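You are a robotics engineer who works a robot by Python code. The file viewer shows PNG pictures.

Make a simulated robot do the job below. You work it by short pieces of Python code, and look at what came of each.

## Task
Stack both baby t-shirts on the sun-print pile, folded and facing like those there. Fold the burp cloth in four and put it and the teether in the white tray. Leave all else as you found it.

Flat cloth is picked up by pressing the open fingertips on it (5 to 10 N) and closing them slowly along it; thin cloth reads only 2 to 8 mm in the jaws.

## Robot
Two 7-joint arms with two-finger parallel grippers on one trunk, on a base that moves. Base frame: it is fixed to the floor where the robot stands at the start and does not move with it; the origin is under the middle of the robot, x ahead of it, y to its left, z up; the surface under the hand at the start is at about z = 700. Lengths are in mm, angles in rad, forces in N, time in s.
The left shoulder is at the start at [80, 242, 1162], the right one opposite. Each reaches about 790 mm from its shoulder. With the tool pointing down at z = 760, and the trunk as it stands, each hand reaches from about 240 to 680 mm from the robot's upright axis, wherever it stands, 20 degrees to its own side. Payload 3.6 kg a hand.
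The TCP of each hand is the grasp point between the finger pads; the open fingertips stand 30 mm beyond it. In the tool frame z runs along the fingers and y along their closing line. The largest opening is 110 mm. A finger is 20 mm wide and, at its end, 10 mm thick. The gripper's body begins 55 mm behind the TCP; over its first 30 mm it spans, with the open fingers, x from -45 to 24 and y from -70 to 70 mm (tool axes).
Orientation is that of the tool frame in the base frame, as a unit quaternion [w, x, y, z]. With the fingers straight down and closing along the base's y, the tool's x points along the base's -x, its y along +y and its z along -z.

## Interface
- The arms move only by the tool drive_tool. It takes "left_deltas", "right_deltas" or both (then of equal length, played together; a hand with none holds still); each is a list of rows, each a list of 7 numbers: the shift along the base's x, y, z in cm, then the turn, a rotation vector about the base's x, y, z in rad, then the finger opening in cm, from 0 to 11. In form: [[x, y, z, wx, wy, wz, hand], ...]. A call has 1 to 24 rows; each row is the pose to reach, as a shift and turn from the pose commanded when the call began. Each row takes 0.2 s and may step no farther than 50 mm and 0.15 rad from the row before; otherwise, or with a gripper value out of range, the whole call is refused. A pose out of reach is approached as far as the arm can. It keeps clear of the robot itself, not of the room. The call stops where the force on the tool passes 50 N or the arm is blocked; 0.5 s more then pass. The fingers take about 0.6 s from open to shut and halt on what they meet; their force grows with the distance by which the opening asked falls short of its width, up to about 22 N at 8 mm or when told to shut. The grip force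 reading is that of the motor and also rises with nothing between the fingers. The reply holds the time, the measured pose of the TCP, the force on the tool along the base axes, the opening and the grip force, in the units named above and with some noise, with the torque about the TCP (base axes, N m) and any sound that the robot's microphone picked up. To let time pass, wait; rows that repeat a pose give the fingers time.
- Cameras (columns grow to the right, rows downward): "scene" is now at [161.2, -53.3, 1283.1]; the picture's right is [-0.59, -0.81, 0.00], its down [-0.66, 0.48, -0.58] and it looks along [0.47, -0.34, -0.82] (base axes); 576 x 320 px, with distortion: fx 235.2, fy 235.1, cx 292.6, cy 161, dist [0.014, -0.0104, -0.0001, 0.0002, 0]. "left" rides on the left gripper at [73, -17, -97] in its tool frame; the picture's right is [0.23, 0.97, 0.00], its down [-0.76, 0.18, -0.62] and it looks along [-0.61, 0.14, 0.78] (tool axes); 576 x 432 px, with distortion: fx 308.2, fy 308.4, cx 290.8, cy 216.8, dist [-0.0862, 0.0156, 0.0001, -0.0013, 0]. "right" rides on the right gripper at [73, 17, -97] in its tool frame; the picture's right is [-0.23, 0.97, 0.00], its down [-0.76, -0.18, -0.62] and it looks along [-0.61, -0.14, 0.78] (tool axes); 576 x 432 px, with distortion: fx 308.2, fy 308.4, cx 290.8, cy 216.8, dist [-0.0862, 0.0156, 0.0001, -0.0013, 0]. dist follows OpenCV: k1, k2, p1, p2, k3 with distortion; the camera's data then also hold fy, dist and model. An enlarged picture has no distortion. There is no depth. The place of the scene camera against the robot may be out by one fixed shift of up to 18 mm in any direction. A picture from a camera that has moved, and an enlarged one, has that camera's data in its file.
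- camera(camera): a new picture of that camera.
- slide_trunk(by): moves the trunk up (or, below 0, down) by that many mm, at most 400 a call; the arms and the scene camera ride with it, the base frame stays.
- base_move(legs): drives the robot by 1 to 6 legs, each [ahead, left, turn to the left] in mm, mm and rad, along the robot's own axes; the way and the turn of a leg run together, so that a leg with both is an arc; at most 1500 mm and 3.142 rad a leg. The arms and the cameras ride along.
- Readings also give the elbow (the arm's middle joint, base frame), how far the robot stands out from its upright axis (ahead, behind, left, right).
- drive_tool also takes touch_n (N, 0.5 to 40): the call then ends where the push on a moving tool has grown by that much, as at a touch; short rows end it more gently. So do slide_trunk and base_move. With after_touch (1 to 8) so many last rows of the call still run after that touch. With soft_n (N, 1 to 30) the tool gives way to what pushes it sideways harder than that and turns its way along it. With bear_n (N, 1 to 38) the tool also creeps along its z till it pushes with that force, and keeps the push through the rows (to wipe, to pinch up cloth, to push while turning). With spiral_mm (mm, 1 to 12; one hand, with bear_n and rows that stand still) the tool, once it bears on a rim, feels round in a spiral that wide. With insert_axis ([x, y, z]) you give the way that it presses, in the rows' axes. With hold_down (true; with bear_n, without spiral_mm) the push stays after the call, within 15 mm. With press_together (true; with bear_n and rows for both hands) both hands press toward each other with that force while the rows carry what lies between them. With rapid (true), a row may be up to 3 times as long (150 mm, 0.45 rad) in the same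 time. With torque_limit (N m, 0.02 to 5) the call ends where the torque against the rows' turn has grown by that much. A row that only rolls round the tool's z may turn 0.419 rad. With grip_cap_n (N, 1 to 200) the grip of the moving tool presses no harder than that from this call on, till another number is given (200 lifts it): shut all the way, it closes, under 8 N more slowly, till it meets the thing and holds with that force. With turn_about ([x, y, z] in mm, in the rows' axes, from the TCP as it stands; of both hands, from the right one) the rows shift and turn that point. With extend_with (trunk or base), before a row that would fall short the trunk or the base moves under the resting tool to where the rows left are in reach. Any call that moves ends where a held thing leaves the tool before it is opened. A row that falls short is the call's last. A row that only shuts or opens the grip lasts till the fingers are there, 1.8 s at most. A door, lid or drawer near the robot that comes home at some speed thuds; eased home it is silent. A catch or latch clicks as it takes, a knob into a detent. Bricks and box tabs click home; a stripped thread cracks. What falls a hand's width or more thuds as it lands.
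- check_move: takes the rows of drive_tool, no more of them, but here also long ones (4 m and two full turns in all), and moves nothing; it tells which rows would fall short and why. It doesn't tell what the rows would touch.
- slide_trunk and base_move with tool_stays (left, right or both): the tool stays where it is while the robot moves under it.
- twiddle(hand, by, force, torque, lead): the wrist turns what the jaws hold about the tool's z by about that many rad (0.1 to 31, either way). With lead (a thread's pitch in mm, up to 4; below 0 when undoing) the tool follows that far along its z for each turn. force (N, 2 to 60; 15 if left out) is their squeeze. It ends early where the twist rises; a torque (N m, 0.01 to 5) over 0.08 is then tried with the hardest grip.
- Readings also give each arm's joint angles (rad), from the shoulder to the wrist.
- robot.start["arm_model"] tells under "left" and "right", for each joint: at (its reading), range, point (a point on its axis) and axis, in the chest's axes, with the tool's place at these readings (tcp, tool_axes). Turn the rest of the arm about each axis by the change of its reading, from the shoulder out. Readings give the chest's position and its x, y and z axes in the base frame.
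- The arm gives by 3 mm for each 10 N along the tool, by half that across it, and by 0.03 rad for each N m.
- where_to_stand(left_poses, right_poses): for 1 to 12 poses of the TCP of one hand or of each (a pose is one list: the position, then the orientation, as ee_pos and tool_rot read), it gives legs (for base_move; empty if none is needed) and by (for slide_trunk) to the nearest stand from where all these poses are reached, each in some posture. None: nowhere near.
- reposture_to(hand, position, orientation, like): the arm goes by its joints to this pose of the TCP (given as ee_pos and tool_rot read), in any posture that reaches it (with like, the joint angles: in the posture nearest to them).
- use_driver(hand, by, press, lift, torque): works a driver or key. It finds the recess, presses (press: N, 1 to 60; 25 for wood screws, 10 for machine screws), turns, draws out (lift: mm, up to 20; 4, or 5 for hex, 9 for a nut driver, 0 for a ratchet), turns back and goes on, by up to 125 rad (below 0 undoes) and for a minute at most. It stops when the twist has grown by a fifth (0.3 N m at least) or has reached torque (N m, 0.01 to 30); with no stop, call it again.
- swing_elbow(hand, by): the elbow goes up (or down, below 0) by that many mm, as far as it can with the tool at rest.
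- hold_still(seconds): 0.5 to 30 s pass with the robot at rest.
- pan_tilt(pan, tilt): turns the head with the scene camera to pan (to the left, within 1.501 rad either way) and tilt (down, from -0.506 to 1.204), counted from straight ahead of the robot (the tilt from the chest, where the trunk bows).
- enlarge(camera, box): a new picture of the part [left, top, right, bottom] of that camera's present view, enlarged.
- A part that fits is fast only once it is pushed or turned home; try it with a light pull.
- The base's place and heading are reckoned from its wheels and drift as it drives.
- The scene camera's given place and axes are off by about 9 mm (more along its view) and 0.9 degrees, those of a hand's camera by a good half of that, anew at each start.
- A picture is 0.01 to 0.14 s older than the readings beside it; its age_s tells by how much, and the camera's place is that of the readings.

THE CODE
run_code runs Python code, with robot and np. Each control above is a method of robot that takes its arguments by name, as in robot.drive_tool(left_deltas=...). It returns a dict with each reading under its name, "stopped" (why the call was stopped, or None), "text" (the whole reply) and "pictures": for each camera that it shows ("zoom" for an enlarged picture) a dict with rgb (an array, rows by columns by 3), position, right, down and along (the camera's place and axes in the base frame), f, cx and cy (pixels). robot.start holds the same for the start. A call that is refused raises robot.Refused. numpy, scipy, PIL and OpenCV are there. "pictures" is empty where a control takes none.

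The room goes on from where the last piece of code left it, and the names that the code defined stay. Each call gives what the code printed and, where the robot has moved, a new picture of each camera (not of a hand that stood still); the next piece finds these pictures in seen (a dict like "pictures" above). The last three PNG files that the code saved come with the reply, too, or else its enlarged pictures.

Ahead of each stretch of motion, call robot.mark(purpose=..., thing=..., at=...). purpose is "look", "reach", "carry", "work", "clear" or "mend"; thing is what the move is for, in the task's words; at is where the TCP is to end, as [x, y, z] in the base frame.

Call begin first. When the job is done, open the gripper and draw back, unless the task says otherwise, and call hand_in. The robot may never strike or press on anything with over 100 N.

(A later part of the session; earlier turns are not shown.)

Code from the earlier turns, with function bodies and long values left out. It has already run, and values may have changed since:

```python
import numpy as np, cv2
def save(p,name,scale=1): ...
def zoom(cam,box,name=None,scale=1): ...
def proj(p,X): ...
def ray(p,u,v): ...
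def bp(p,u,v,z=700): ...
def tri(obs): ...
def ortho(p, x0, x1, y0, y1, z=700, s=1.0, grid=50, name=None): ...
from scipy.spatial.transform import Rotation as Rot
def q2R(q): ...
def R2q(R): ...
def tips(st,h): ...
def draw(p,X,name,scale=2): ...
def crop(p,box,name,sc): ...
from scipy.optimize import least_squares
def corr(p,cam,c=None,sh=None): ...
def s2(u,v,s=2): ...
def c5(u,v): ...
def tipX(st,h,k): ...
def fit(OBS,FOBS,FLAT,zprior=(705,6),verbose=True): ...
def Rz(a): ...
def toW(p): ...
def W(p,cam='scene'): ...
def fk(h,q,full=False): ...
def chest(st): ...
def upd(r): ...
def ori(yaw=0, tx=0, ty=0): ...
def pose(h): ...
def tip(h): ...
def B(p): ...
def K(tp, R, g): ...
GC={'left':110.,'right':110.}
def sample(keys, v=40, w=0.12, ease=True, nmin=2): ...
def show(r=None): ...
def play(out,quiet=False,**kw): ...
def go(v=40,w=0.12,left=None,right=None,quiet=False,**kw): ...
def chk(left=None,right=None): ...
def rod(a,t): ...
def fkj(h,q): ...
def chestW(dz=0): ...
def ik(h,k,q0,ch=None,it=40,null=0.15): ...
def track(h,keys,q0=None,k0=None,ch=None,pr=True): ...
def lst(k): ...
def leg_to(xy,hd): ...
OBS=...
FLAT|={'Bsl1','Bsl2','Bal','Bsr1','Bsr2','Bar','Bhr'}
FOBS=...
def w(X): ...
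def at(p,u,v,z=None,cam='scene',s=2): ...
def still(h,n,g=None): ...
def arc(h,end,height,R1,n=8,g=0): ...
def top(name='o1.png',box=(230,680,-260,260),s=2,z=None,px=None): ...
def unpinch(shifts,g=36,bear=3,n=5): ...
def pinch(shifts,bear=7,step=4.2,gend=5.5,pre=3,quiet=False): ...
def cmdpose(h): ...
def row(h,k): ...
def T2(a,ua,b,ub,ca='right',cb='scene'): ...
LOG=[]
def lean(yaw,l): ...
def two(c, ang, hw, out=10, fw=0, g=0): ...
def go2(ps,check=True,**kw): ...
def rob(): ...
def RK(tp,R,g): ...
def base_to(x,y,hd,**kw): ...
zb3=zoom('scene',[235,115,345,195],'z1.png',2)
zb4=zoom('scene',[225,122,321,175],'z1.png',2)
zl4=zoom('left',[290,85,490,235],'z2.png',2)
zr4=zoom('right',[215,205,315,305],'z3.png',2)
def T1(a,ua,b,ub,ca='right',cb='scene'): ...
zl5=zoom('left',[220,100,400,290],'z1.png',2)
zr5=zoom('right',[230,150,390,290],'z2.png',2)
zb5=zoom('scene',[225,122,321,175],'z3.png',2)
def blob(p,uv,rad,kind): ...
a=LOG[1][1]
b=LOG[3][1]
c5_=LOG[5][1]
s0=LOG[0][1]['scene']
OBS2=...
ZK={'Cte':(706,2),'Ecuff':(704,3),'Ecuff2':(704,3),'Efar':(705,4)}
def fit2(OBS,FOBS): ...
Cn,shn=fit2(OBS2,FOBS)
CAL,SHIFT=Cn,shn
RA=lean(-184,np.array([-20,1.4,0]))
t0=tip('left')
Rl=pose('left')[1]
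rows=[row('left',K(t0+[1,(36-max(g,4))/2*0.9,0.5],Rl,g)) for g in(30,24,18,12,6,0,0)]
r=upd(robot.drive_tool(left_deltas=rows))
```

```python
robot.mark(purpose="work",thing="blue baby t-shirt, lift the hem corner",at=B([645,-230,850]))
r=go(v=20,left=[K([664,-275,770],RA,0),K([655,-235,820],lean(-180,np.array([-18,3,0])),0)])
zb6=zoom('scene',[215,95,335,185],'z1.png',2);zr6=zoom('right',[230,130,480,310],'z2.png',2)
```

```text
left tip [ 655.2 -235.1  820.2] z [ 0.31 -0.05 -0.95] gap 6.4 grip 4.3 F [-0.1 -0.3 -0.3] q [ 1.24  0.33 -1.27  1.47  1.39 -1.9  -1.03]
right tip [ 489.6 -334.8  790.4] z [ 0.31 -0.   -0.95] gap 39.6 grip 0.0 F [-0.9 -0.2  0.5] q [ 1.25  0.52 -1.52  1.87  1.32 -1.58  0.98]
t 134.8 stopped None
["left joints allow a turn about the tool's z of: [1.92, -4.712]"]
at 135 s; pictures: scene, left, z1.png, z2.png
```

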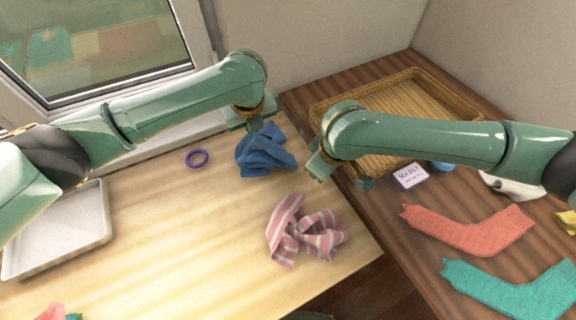

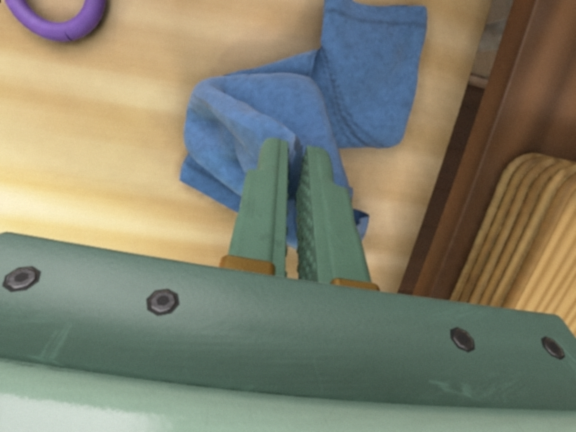

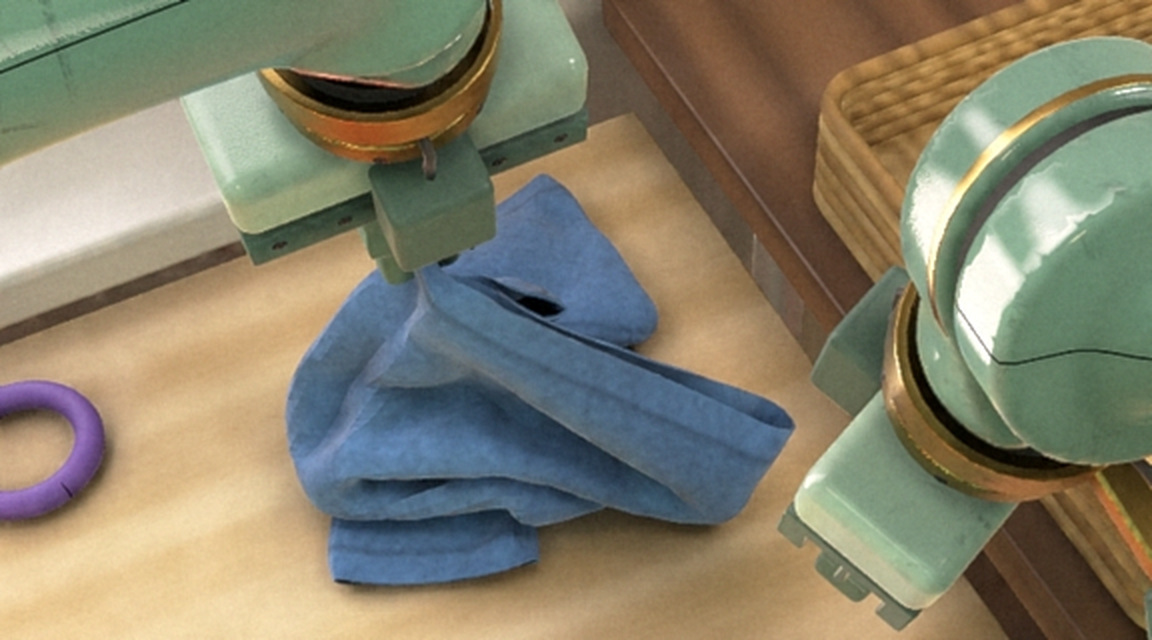

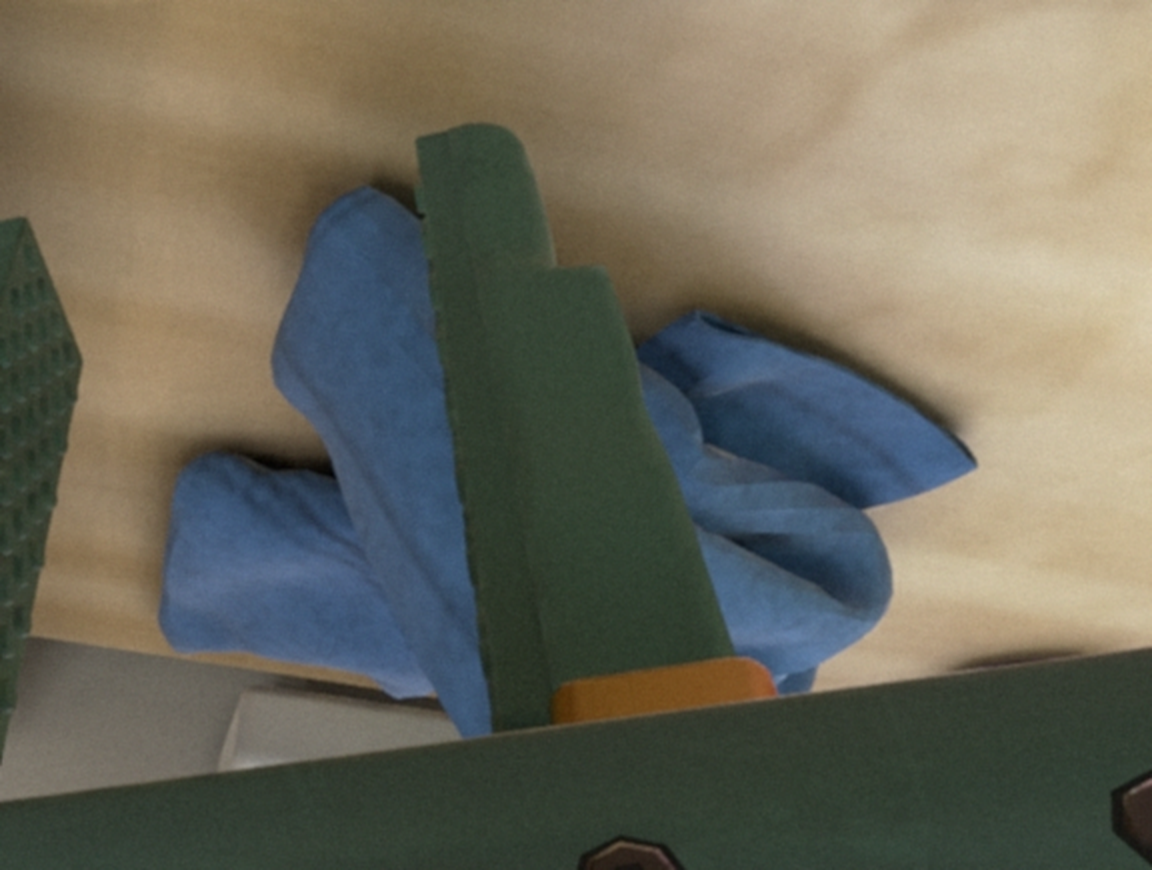

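```python
r=go(v=22,left=[K([635,-180,865],lean(-170,np.array([-14,5,0])),0),K([615,-135,895],lean(-160,np.array([-10,7,0])),0)])
zb6=zoom('scene',[190,100,330,200],'z1.png',2);zr6=zoom('right',[230,130,480,310],'z2.png',2)
```

```text
left tip [ 614.7 -134.7  894.7] z [ 0.18 -0.13 -0.98] gap 6.4 grip 4.2 F [-0.1 -0.1 -0.4] q [ 1.29  0.71 -1.18  1.96  1.77 -2.02 -0.53]
right tip [ 489.7 -334.6  790.5] z [ 0.31 -0.   -0.95] gap 39.6 grip 0.0 F [-0.5 -0.2  0.6] q [ 1.25  0.52 -1.52  1.87  1.32 -1.58  0.98]
t 137.8 stopped None
["left joints allow a turn about the tool's z of: [2.443, -3.491]"]
at 138 s; pictures: scene, left, z1.png, z2.png
```

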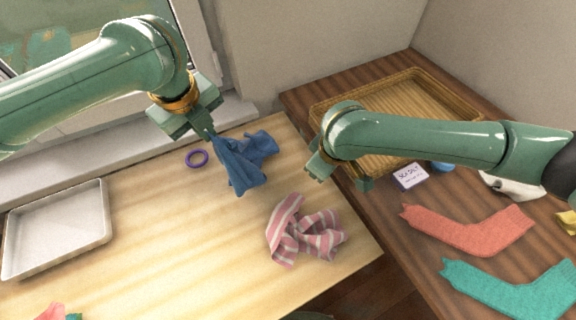

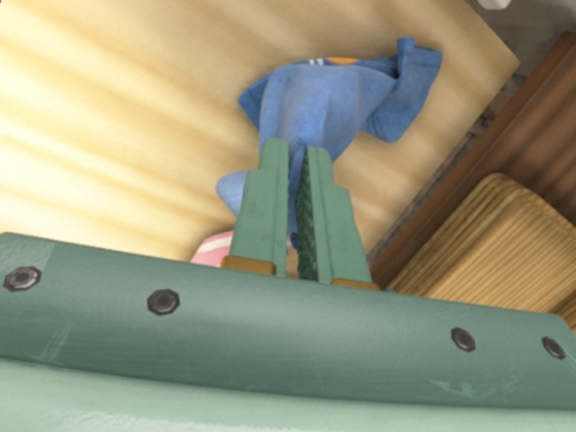

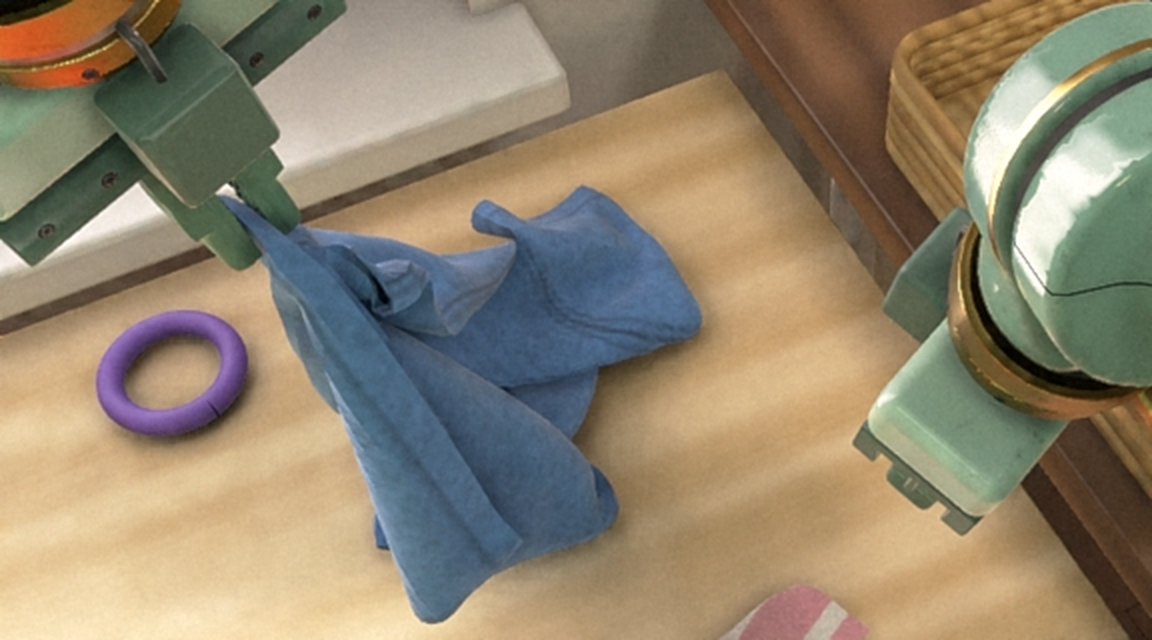

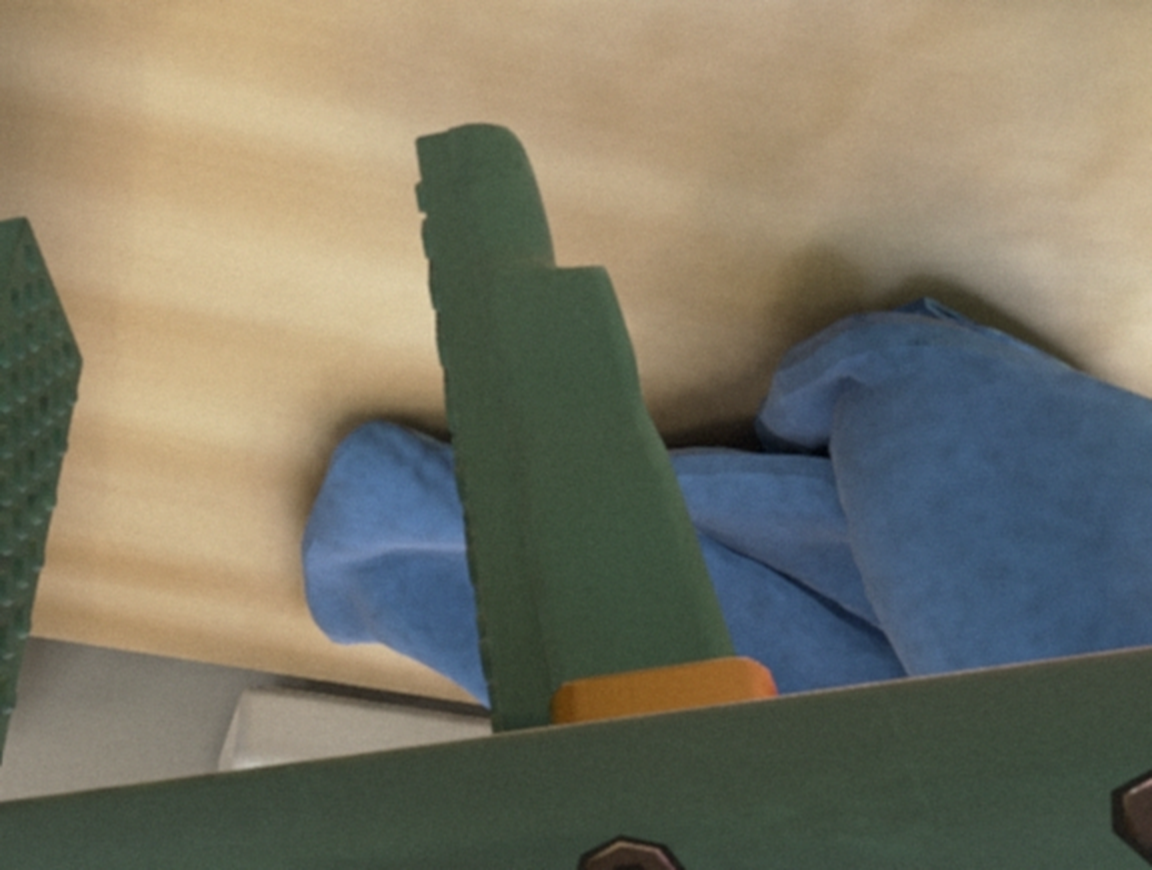

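```python
ks=[K([600,-140,950],lean(-150,np.array([-8,12,0])),0),K([585,-150,1010],lean(-145,np.array([-8,20,0])),0)]
r=chk(ks,None)
if 'every row' in r['text']: r=go(v=24,left=ks)
zb6=zoom('scene',[160,60,330,220],'z1.png',2);zr6=zoom('right',[300,100,576,310],'z2.png',2)
```

```text
every row is in reach
left tip [ 585.2 -150.3 1010. ] z [ 0.13 -0.34 -0.93] gap 6.2 grip 3.9 F [-0.2 -0.2 -0.5] q [ 1.49  0.79 -1.09  2.09  2.02 -1.95 -0.22]
right tip [ 489.8 -334.7  790.4] z [ 0.31 -0.   -0.95] gap 39.6 grip 0.2 F [-0.5 -0.3  0.3] q [ 1.25  0.52 -1.52  1.87  1.32 -1.58  0.98]
t 140.6 stopped None
["left joints allow a turn about the tool's z of: [3.142, -3.316]"]
at 141 s; pictures: scene, left, z1.png, z2.png
```

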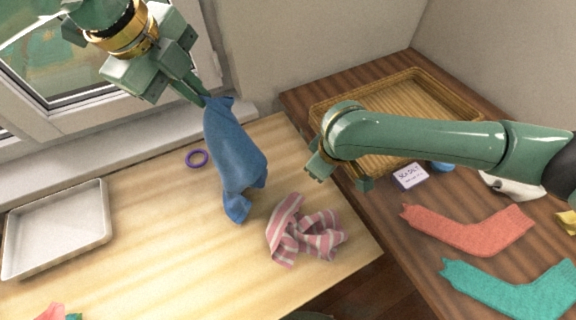

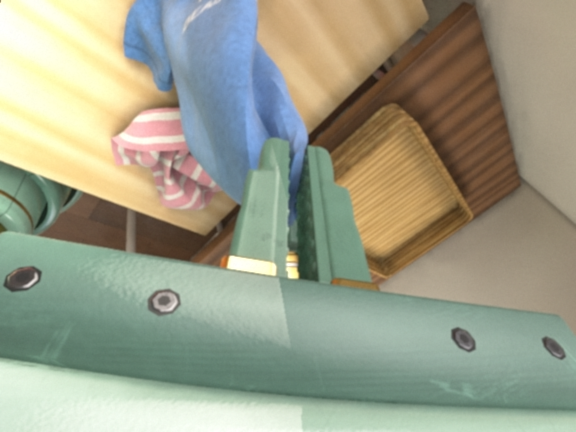

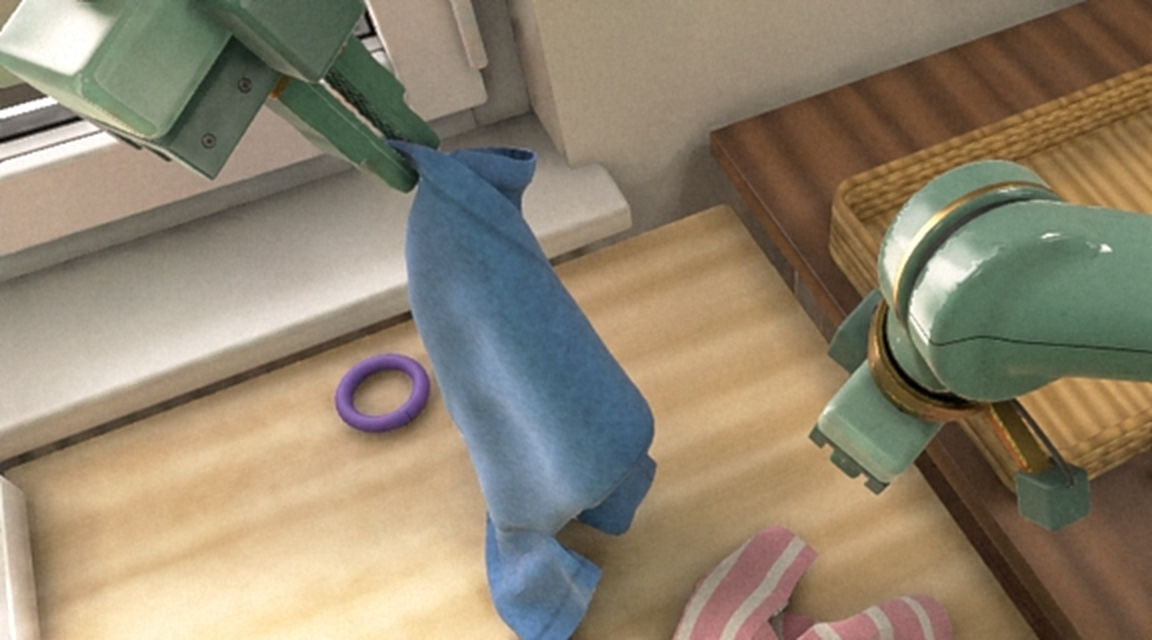

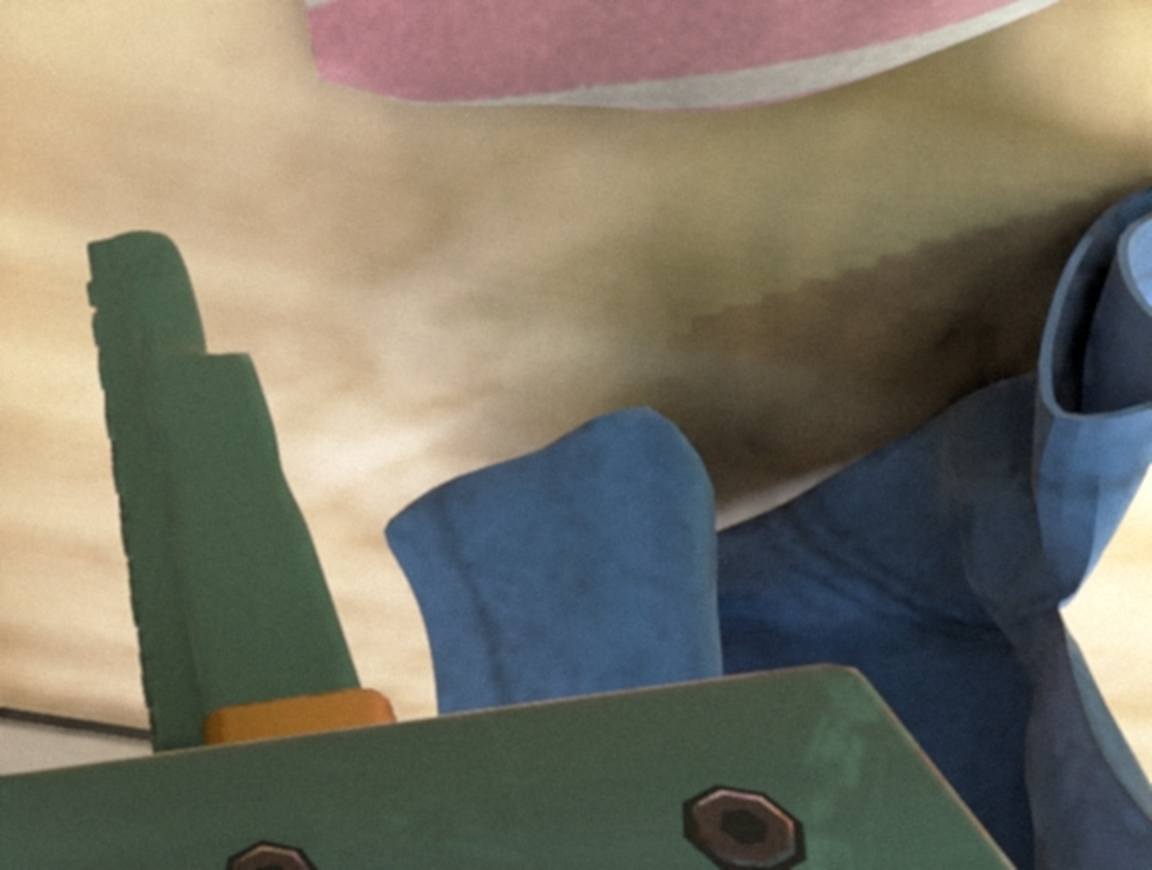

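```python
za=zoom('scene',[185,85,281,138],'z1.png',2);zb=zoom('scene',[200,160,310,230],'z2.png',2);zc=zoom('left',[110,0,400,220],'z3.png',2)
for uv in((612,533),(655,465),(580,515)): print(uv,T2(zr6,(385,530),zb6,uv))
print(T2(zr6,(650,408),zb6,(612,533)))
```

```text
(612, 533) (array([ 556.6, -201.8,  729.7]), [34.2, 34.2])
(655, 465) (array([ 560.7, -226.4,  746.9]), [9.0, 9.0])
(580, 515) (array([ 587.5, -186.1,  709.5]), [31.6, 31.6])
(array([ 536.5, -181.6,  725. ]), [6.2, 6.2])
at 144 s; pictures: z1.png, z2.png, z3.png
```

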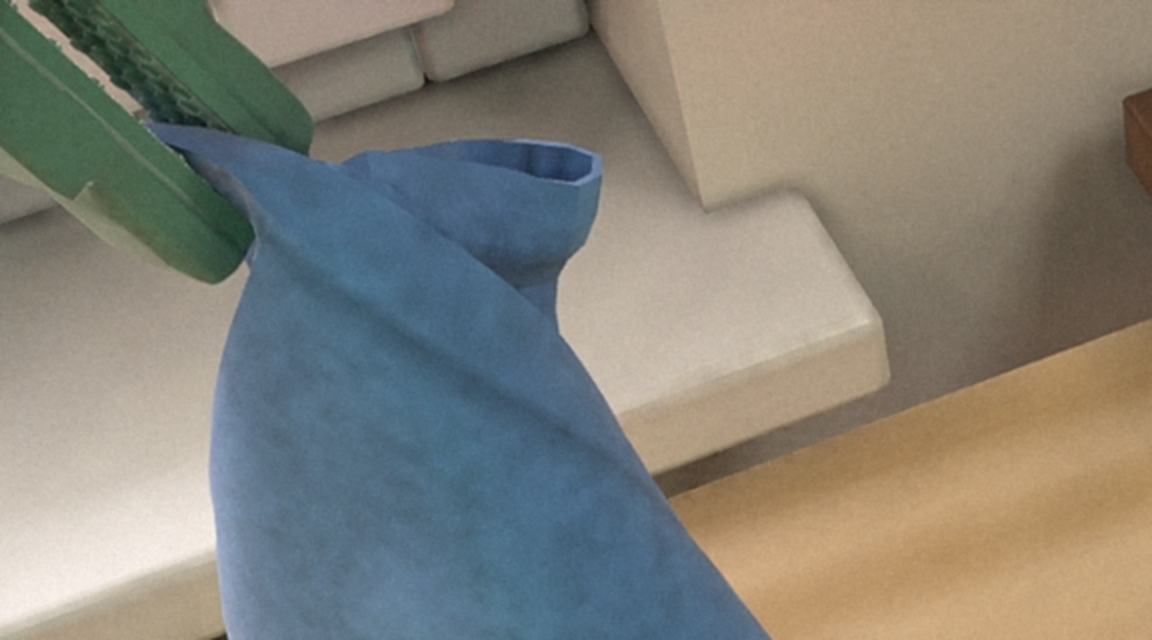

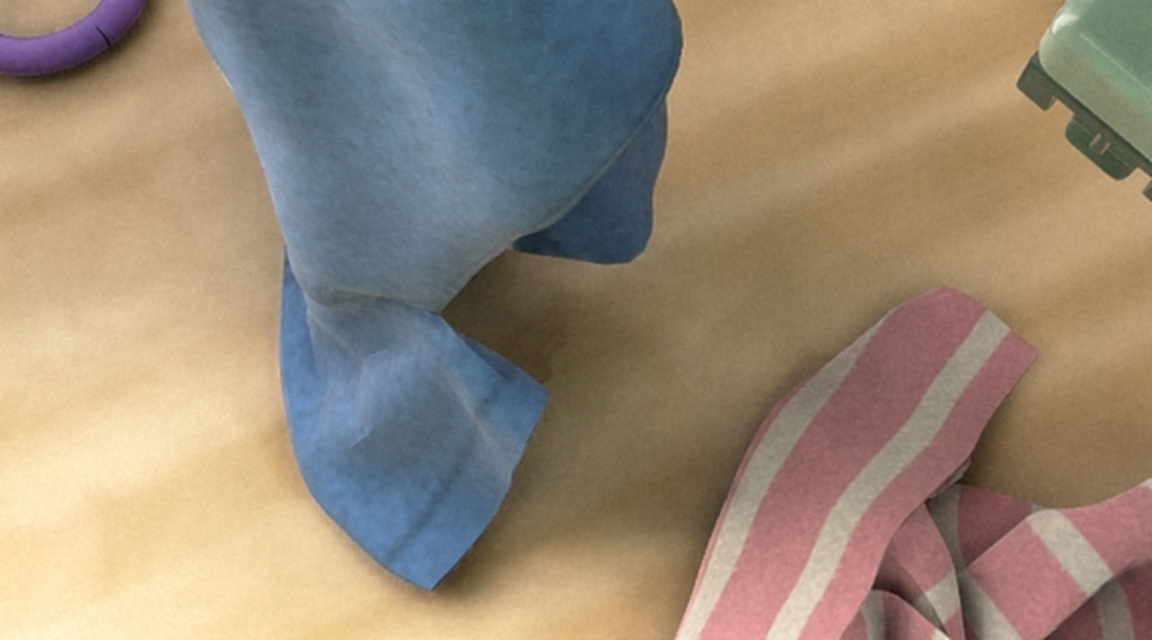

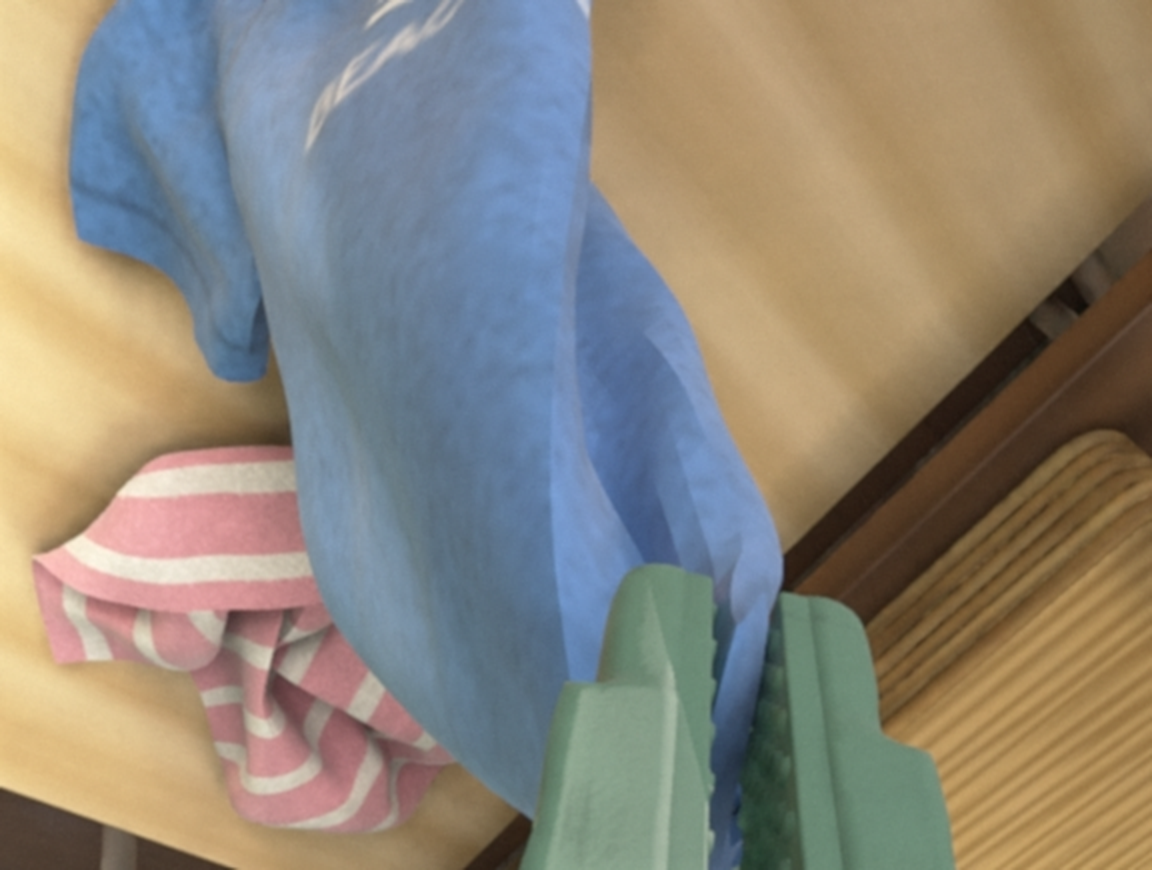

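```python
robot.mark(purpose="carry",thing="blue baby t-shirt, to the middle of the table",at=B([482,143,1038]))
r=base_to(0,0,0)
zb6=zoom('scene',[160,60,330,220],'z1.png',2)
```

```text
[-102.36   40.96    0.46]
left tip [ 480.6  141.7 1009.8] z [ 0.27 -0.24 -0.93] gap 6.2 grip 3.7 F [-0.   0.1 -0.3] q [ 1.49  0.79 -1.09  2.09  2.02 -1.95 -0.22]
right tip [477.2 -65.6 791.2] z [ 0.28  0.14 -0.95] gap 39.6 grip 0.1 F [-0.3 -0.   0.4] q [ 1.25  0.52 -1.52  1.88  1.32 -1.58  0.98]
t 146.0 stopped None
(array([ 0.998, -4.912,  0.   ]), np.float64(-0.07949457785641323))
at 146 s; pictures: scene, right, left, z1.png
```

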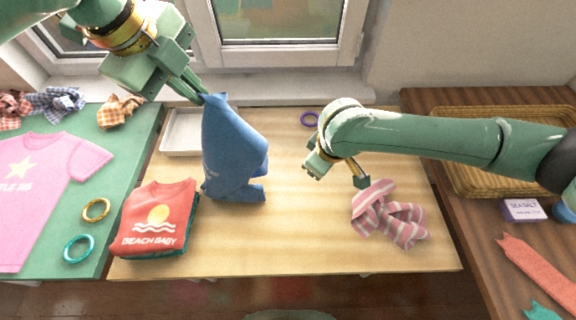

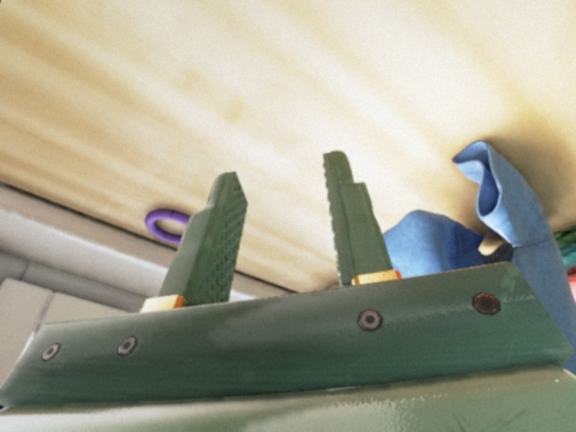

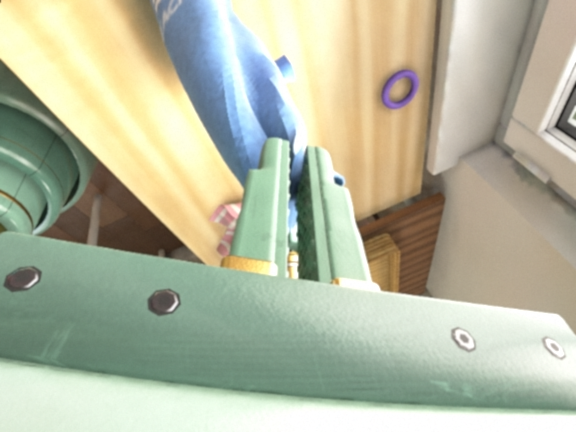

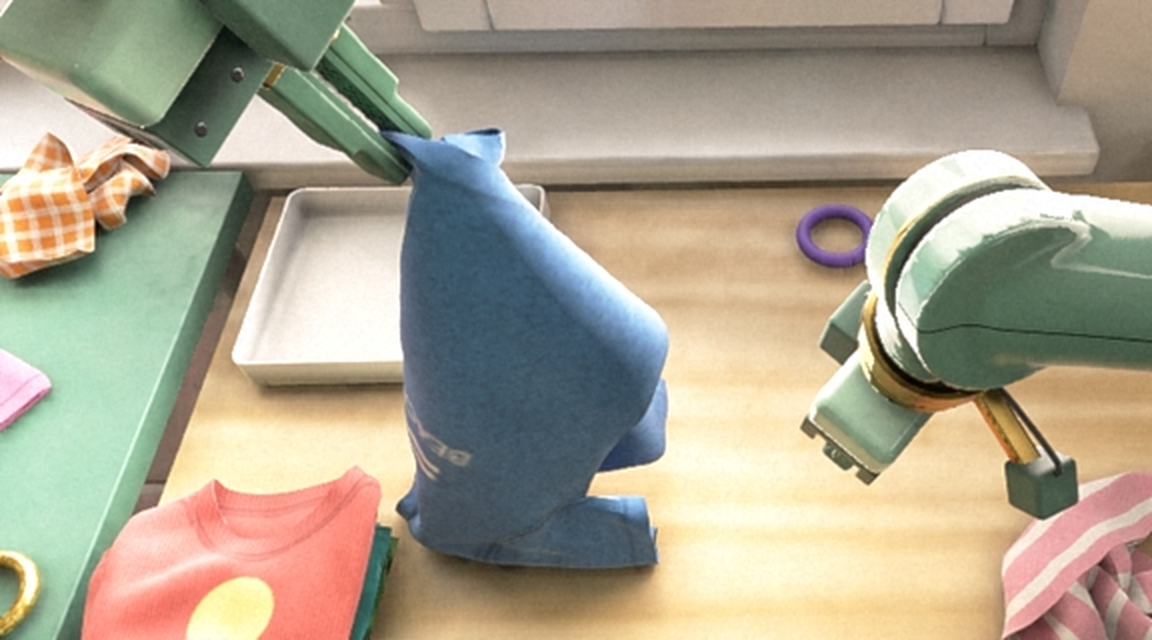

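```python
robot.mark(purpose="reach",thing="blue baby t-shirt, second hem corner",at=B([490,-70,850]))
ks=[K([490,-60,835],Rot.from_rotvec([0,0,np.radians(10)]).as_matrix()@ori(90,55),40)]
r=chk(None,ks)
if 'every row' in r['text']: r=go(v=30,w=0.135,right=ks)
zr7=zoom('right',[100,0,576,330],'z2.png',2)
```

```text
every row is in reach
left tip [ 481.1  141.5 1009.6] z [ 0.27 -0.24 -0.93] gap 6.2 grip 3.8 F [-0.2  0.  -0.3] q [ 1.49  0.79 -1.09  2.09  2.02 -1.95 -0.22]
right tip [490.3 -60.8 834.3] z [-0.14  0.81 -0.57] gap 39.6 grip 0.0 F [-0.5 -0.5  0.4] q [ 1.04  0.64 -1.14  1.46  2.3  -1.26 -0.96]
t 148.5 stopped None
["right joints allow a turn about the tool's z of: [4.363, -2.269]"]
at 148 s; pictures: scene, right, z2.png
```

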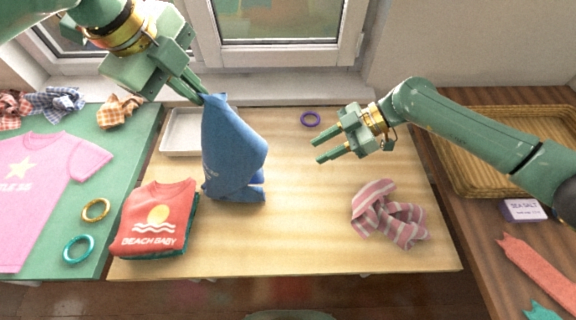

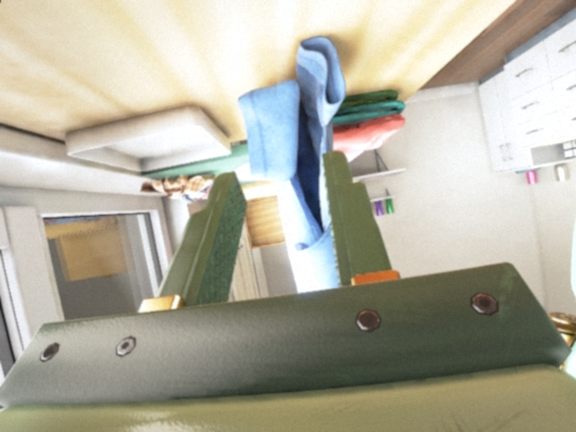

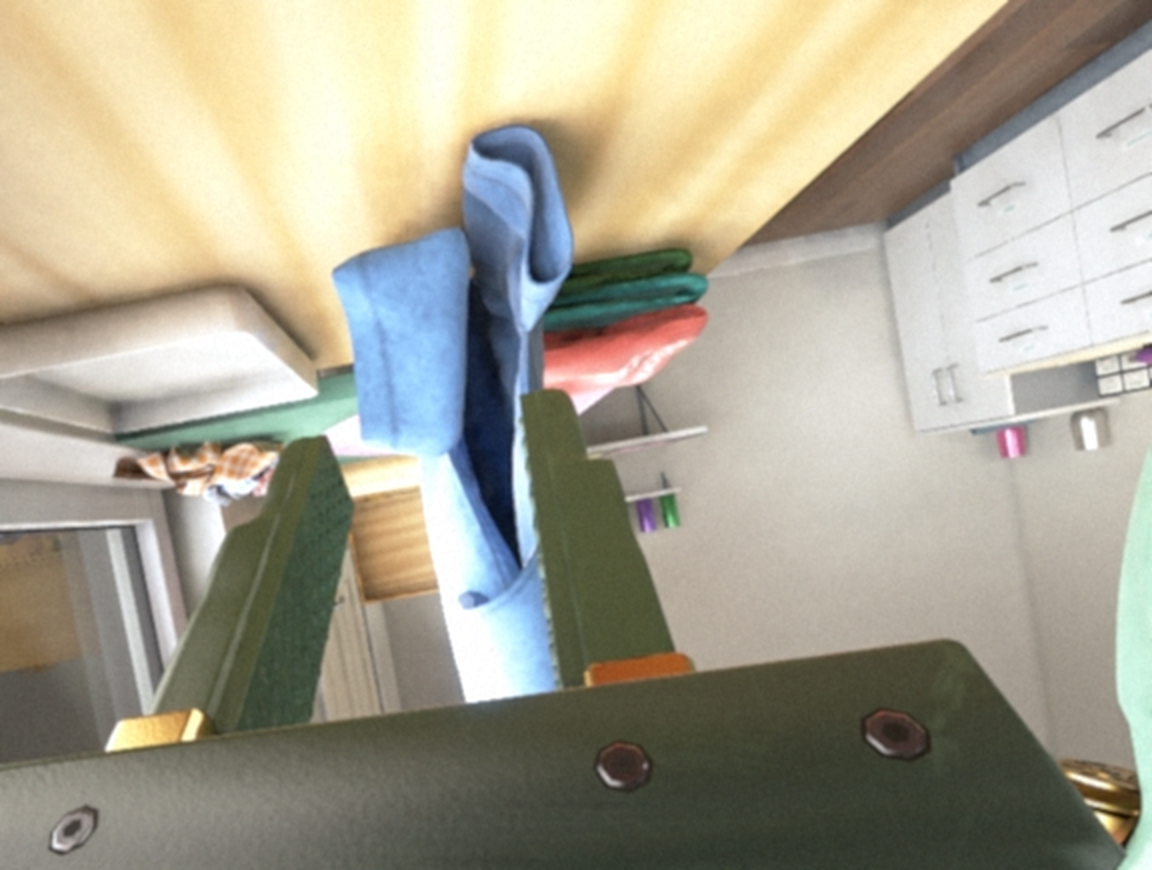

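```python
zr7=zoom('right',[235,160,375,300]);save(np.asarray(zr7['rgb'])[::-1,::-1],'z1.png',2)
zb7=zoom('scene',[190,110,300,210],'z2.png',2)
zl7=zoom('left',[200,20,400,220],'z3.png',2)
```

```text
at 149 s; pictures: z1.png, z2.png, z3.png
```

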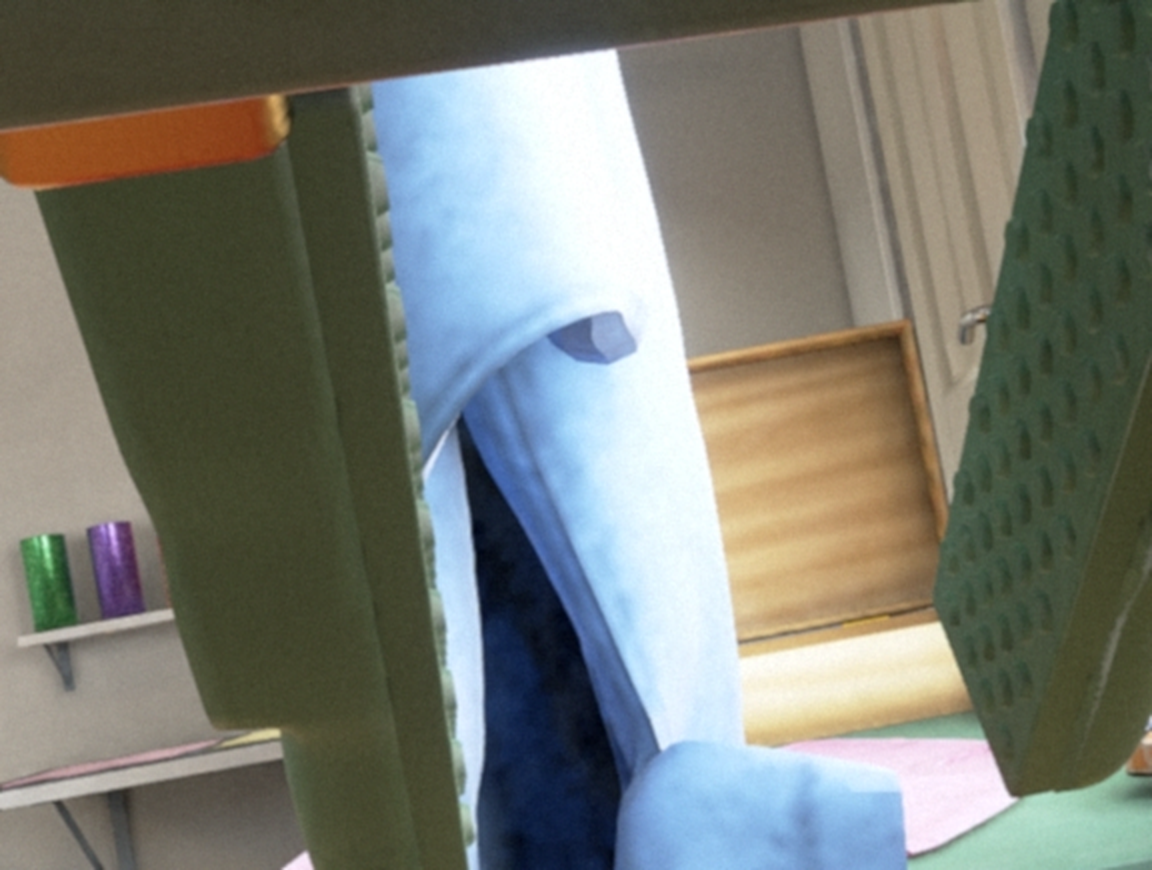

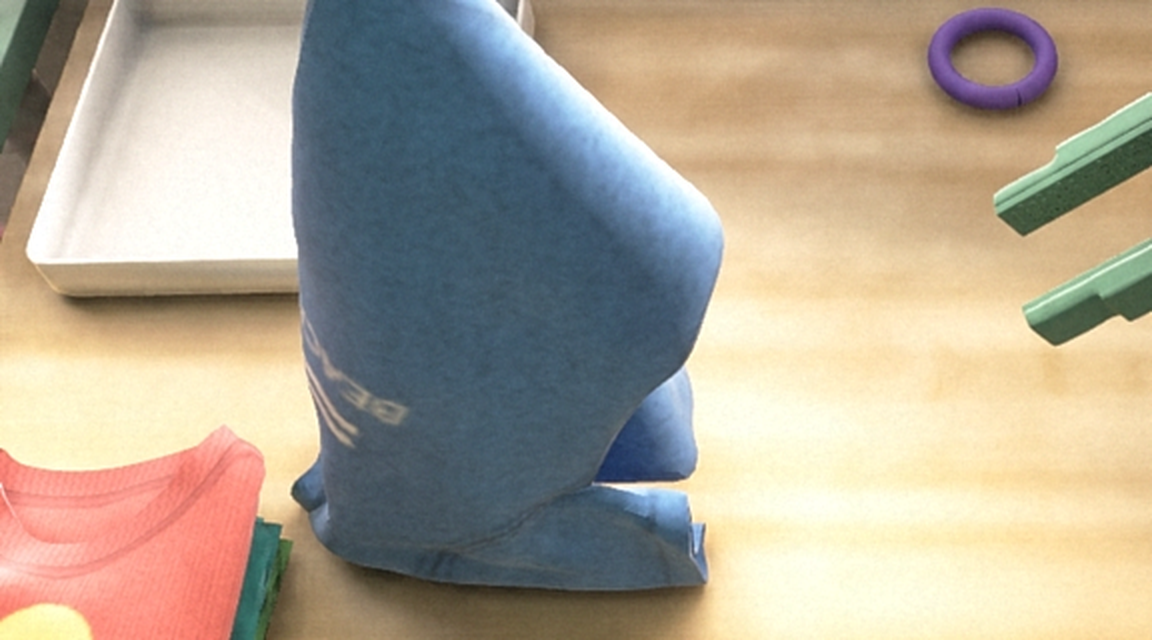

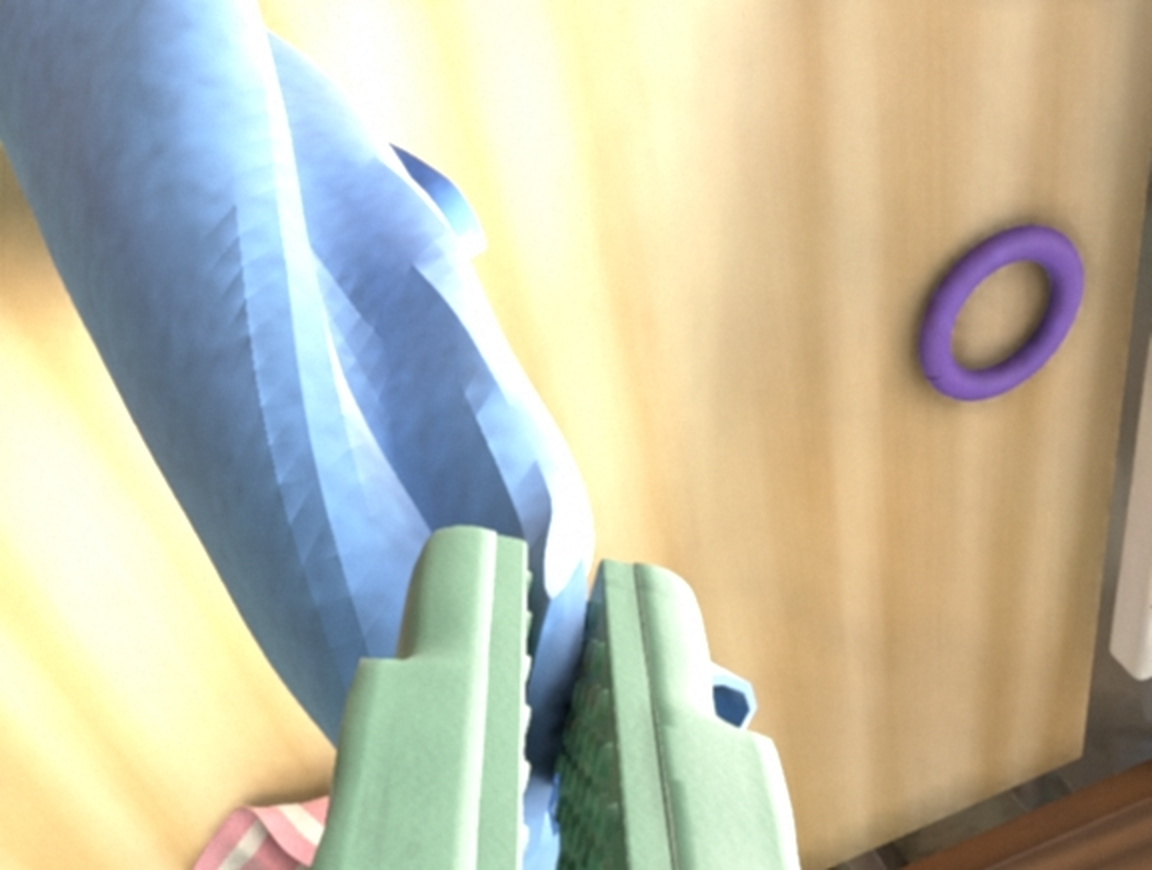

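```python
def fl(u,v,Wd=1152,H=864): return (Wd-1-u,H-1-v)
print(zr7['rgb'].shape)
for a_,b_ in(((560,318),(722,245)),((600,305),(720,225)),((500,362),(705,330)),((635,345),(715,215)),((440,440),(685,365)),((905,780),(690,400))):
    print(a_,b_,T2(zr7,fl(*a_),zb7,b_))
for z in(820,835,850,865): print(z,at(zb7,722,240,z))
p=W(zr7,'right')
for uv in((635,345),(600,362),(550,335),(600,310)):
    d=ray(p,*s2(*fl(*uv)));print(uv,[(p['position']+d*(y-p['position'][1])/d[1]).round(0) for y in(50,70,90)])
```

```text
(435, 576, 3)
(560, 318) (722, 245) (array([475.7,  40.7, 881.3]), [4.4, 4.4])
(600, 305) (720, 225) (array([481.9,  41.6, 882.7]), [3.5, 3.5])
(500, 362) (705, 330) (array([458.5,  46.1, 872.8]), [13.8, 13.8])
(635, 345) (715, 215) (array([487.1,  44.1, 878.2]), [1.5, 1.5])
(440, 440) (685, 365) (array([448.4,  53.4, 865.5]), [12.9, 12.9])
(905, 780) (690, 400) (array([490.6,  60.1, 800.5]), [27.6, 27.6])
820 [518.1  48.5 820. ]
835 [506.9  46.6 835. ]
850 [495.7  44.7 850. ]
865 [484.4  42.8 865. ]
(635, 345) [array([488.,  50., 880.]), array([488.,  70., 883.]), array([488.,  90., 885.])]
(600, 362) [array([483.,  50., 879.]), array([482.,  70., 881.]), array([482.,  90., 884.])]
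(550, 335) [array([477.,  50., 883.]), array([476.,  70., 886.]), array([475.,  90., 889.])]
(600, 310) [array([484.,  50., 886.]), array([484.,  70., 889.]), array([483.,  90., 892.])]
at 149 s; pictures: none, as the robot has not moved
```

```python
RB=ori(90,55)
robot.mark(purpose="reach",thing="blue baby t-shirt, second hem corner",at=B([477,40,893]))
r=go(v=26,right=[K([480,-10,900],RB,50),K([477,35,895],RB,50)])
zr8=zoom('right',[190,110,400,290]);save(np.asarray(zr8['rgb'])[::-1,::-1],'z1.png',2)
zb8=zoom('scene',[215,105,325,175],'z2.png',2)
```

```text
left tip [ 481.1  141.3 1009.6] z [ 0.27 -0.24 -0.93] gap 6.2 grip 3.4 F [-0.2  0.  -0.4] q [ 1.49  0.79 -1.09  2.09  2.02 -1.95 -0.22]
right tip [477.6  35.4 895.2] z [-0.    0.82 -0.57] gap 50.8 grip 0.1 F [-0.3 -0.5  0.2] q [ 1.16  0.56 -1.25  1.73  1.92 -0.95 -0.46]
t 150.5 stopped None
["right joints allow a turn about the tool's z of: [4.189, -2.618]"]
at 151 s; pictures: scene, right, z1.png, z2.png
```

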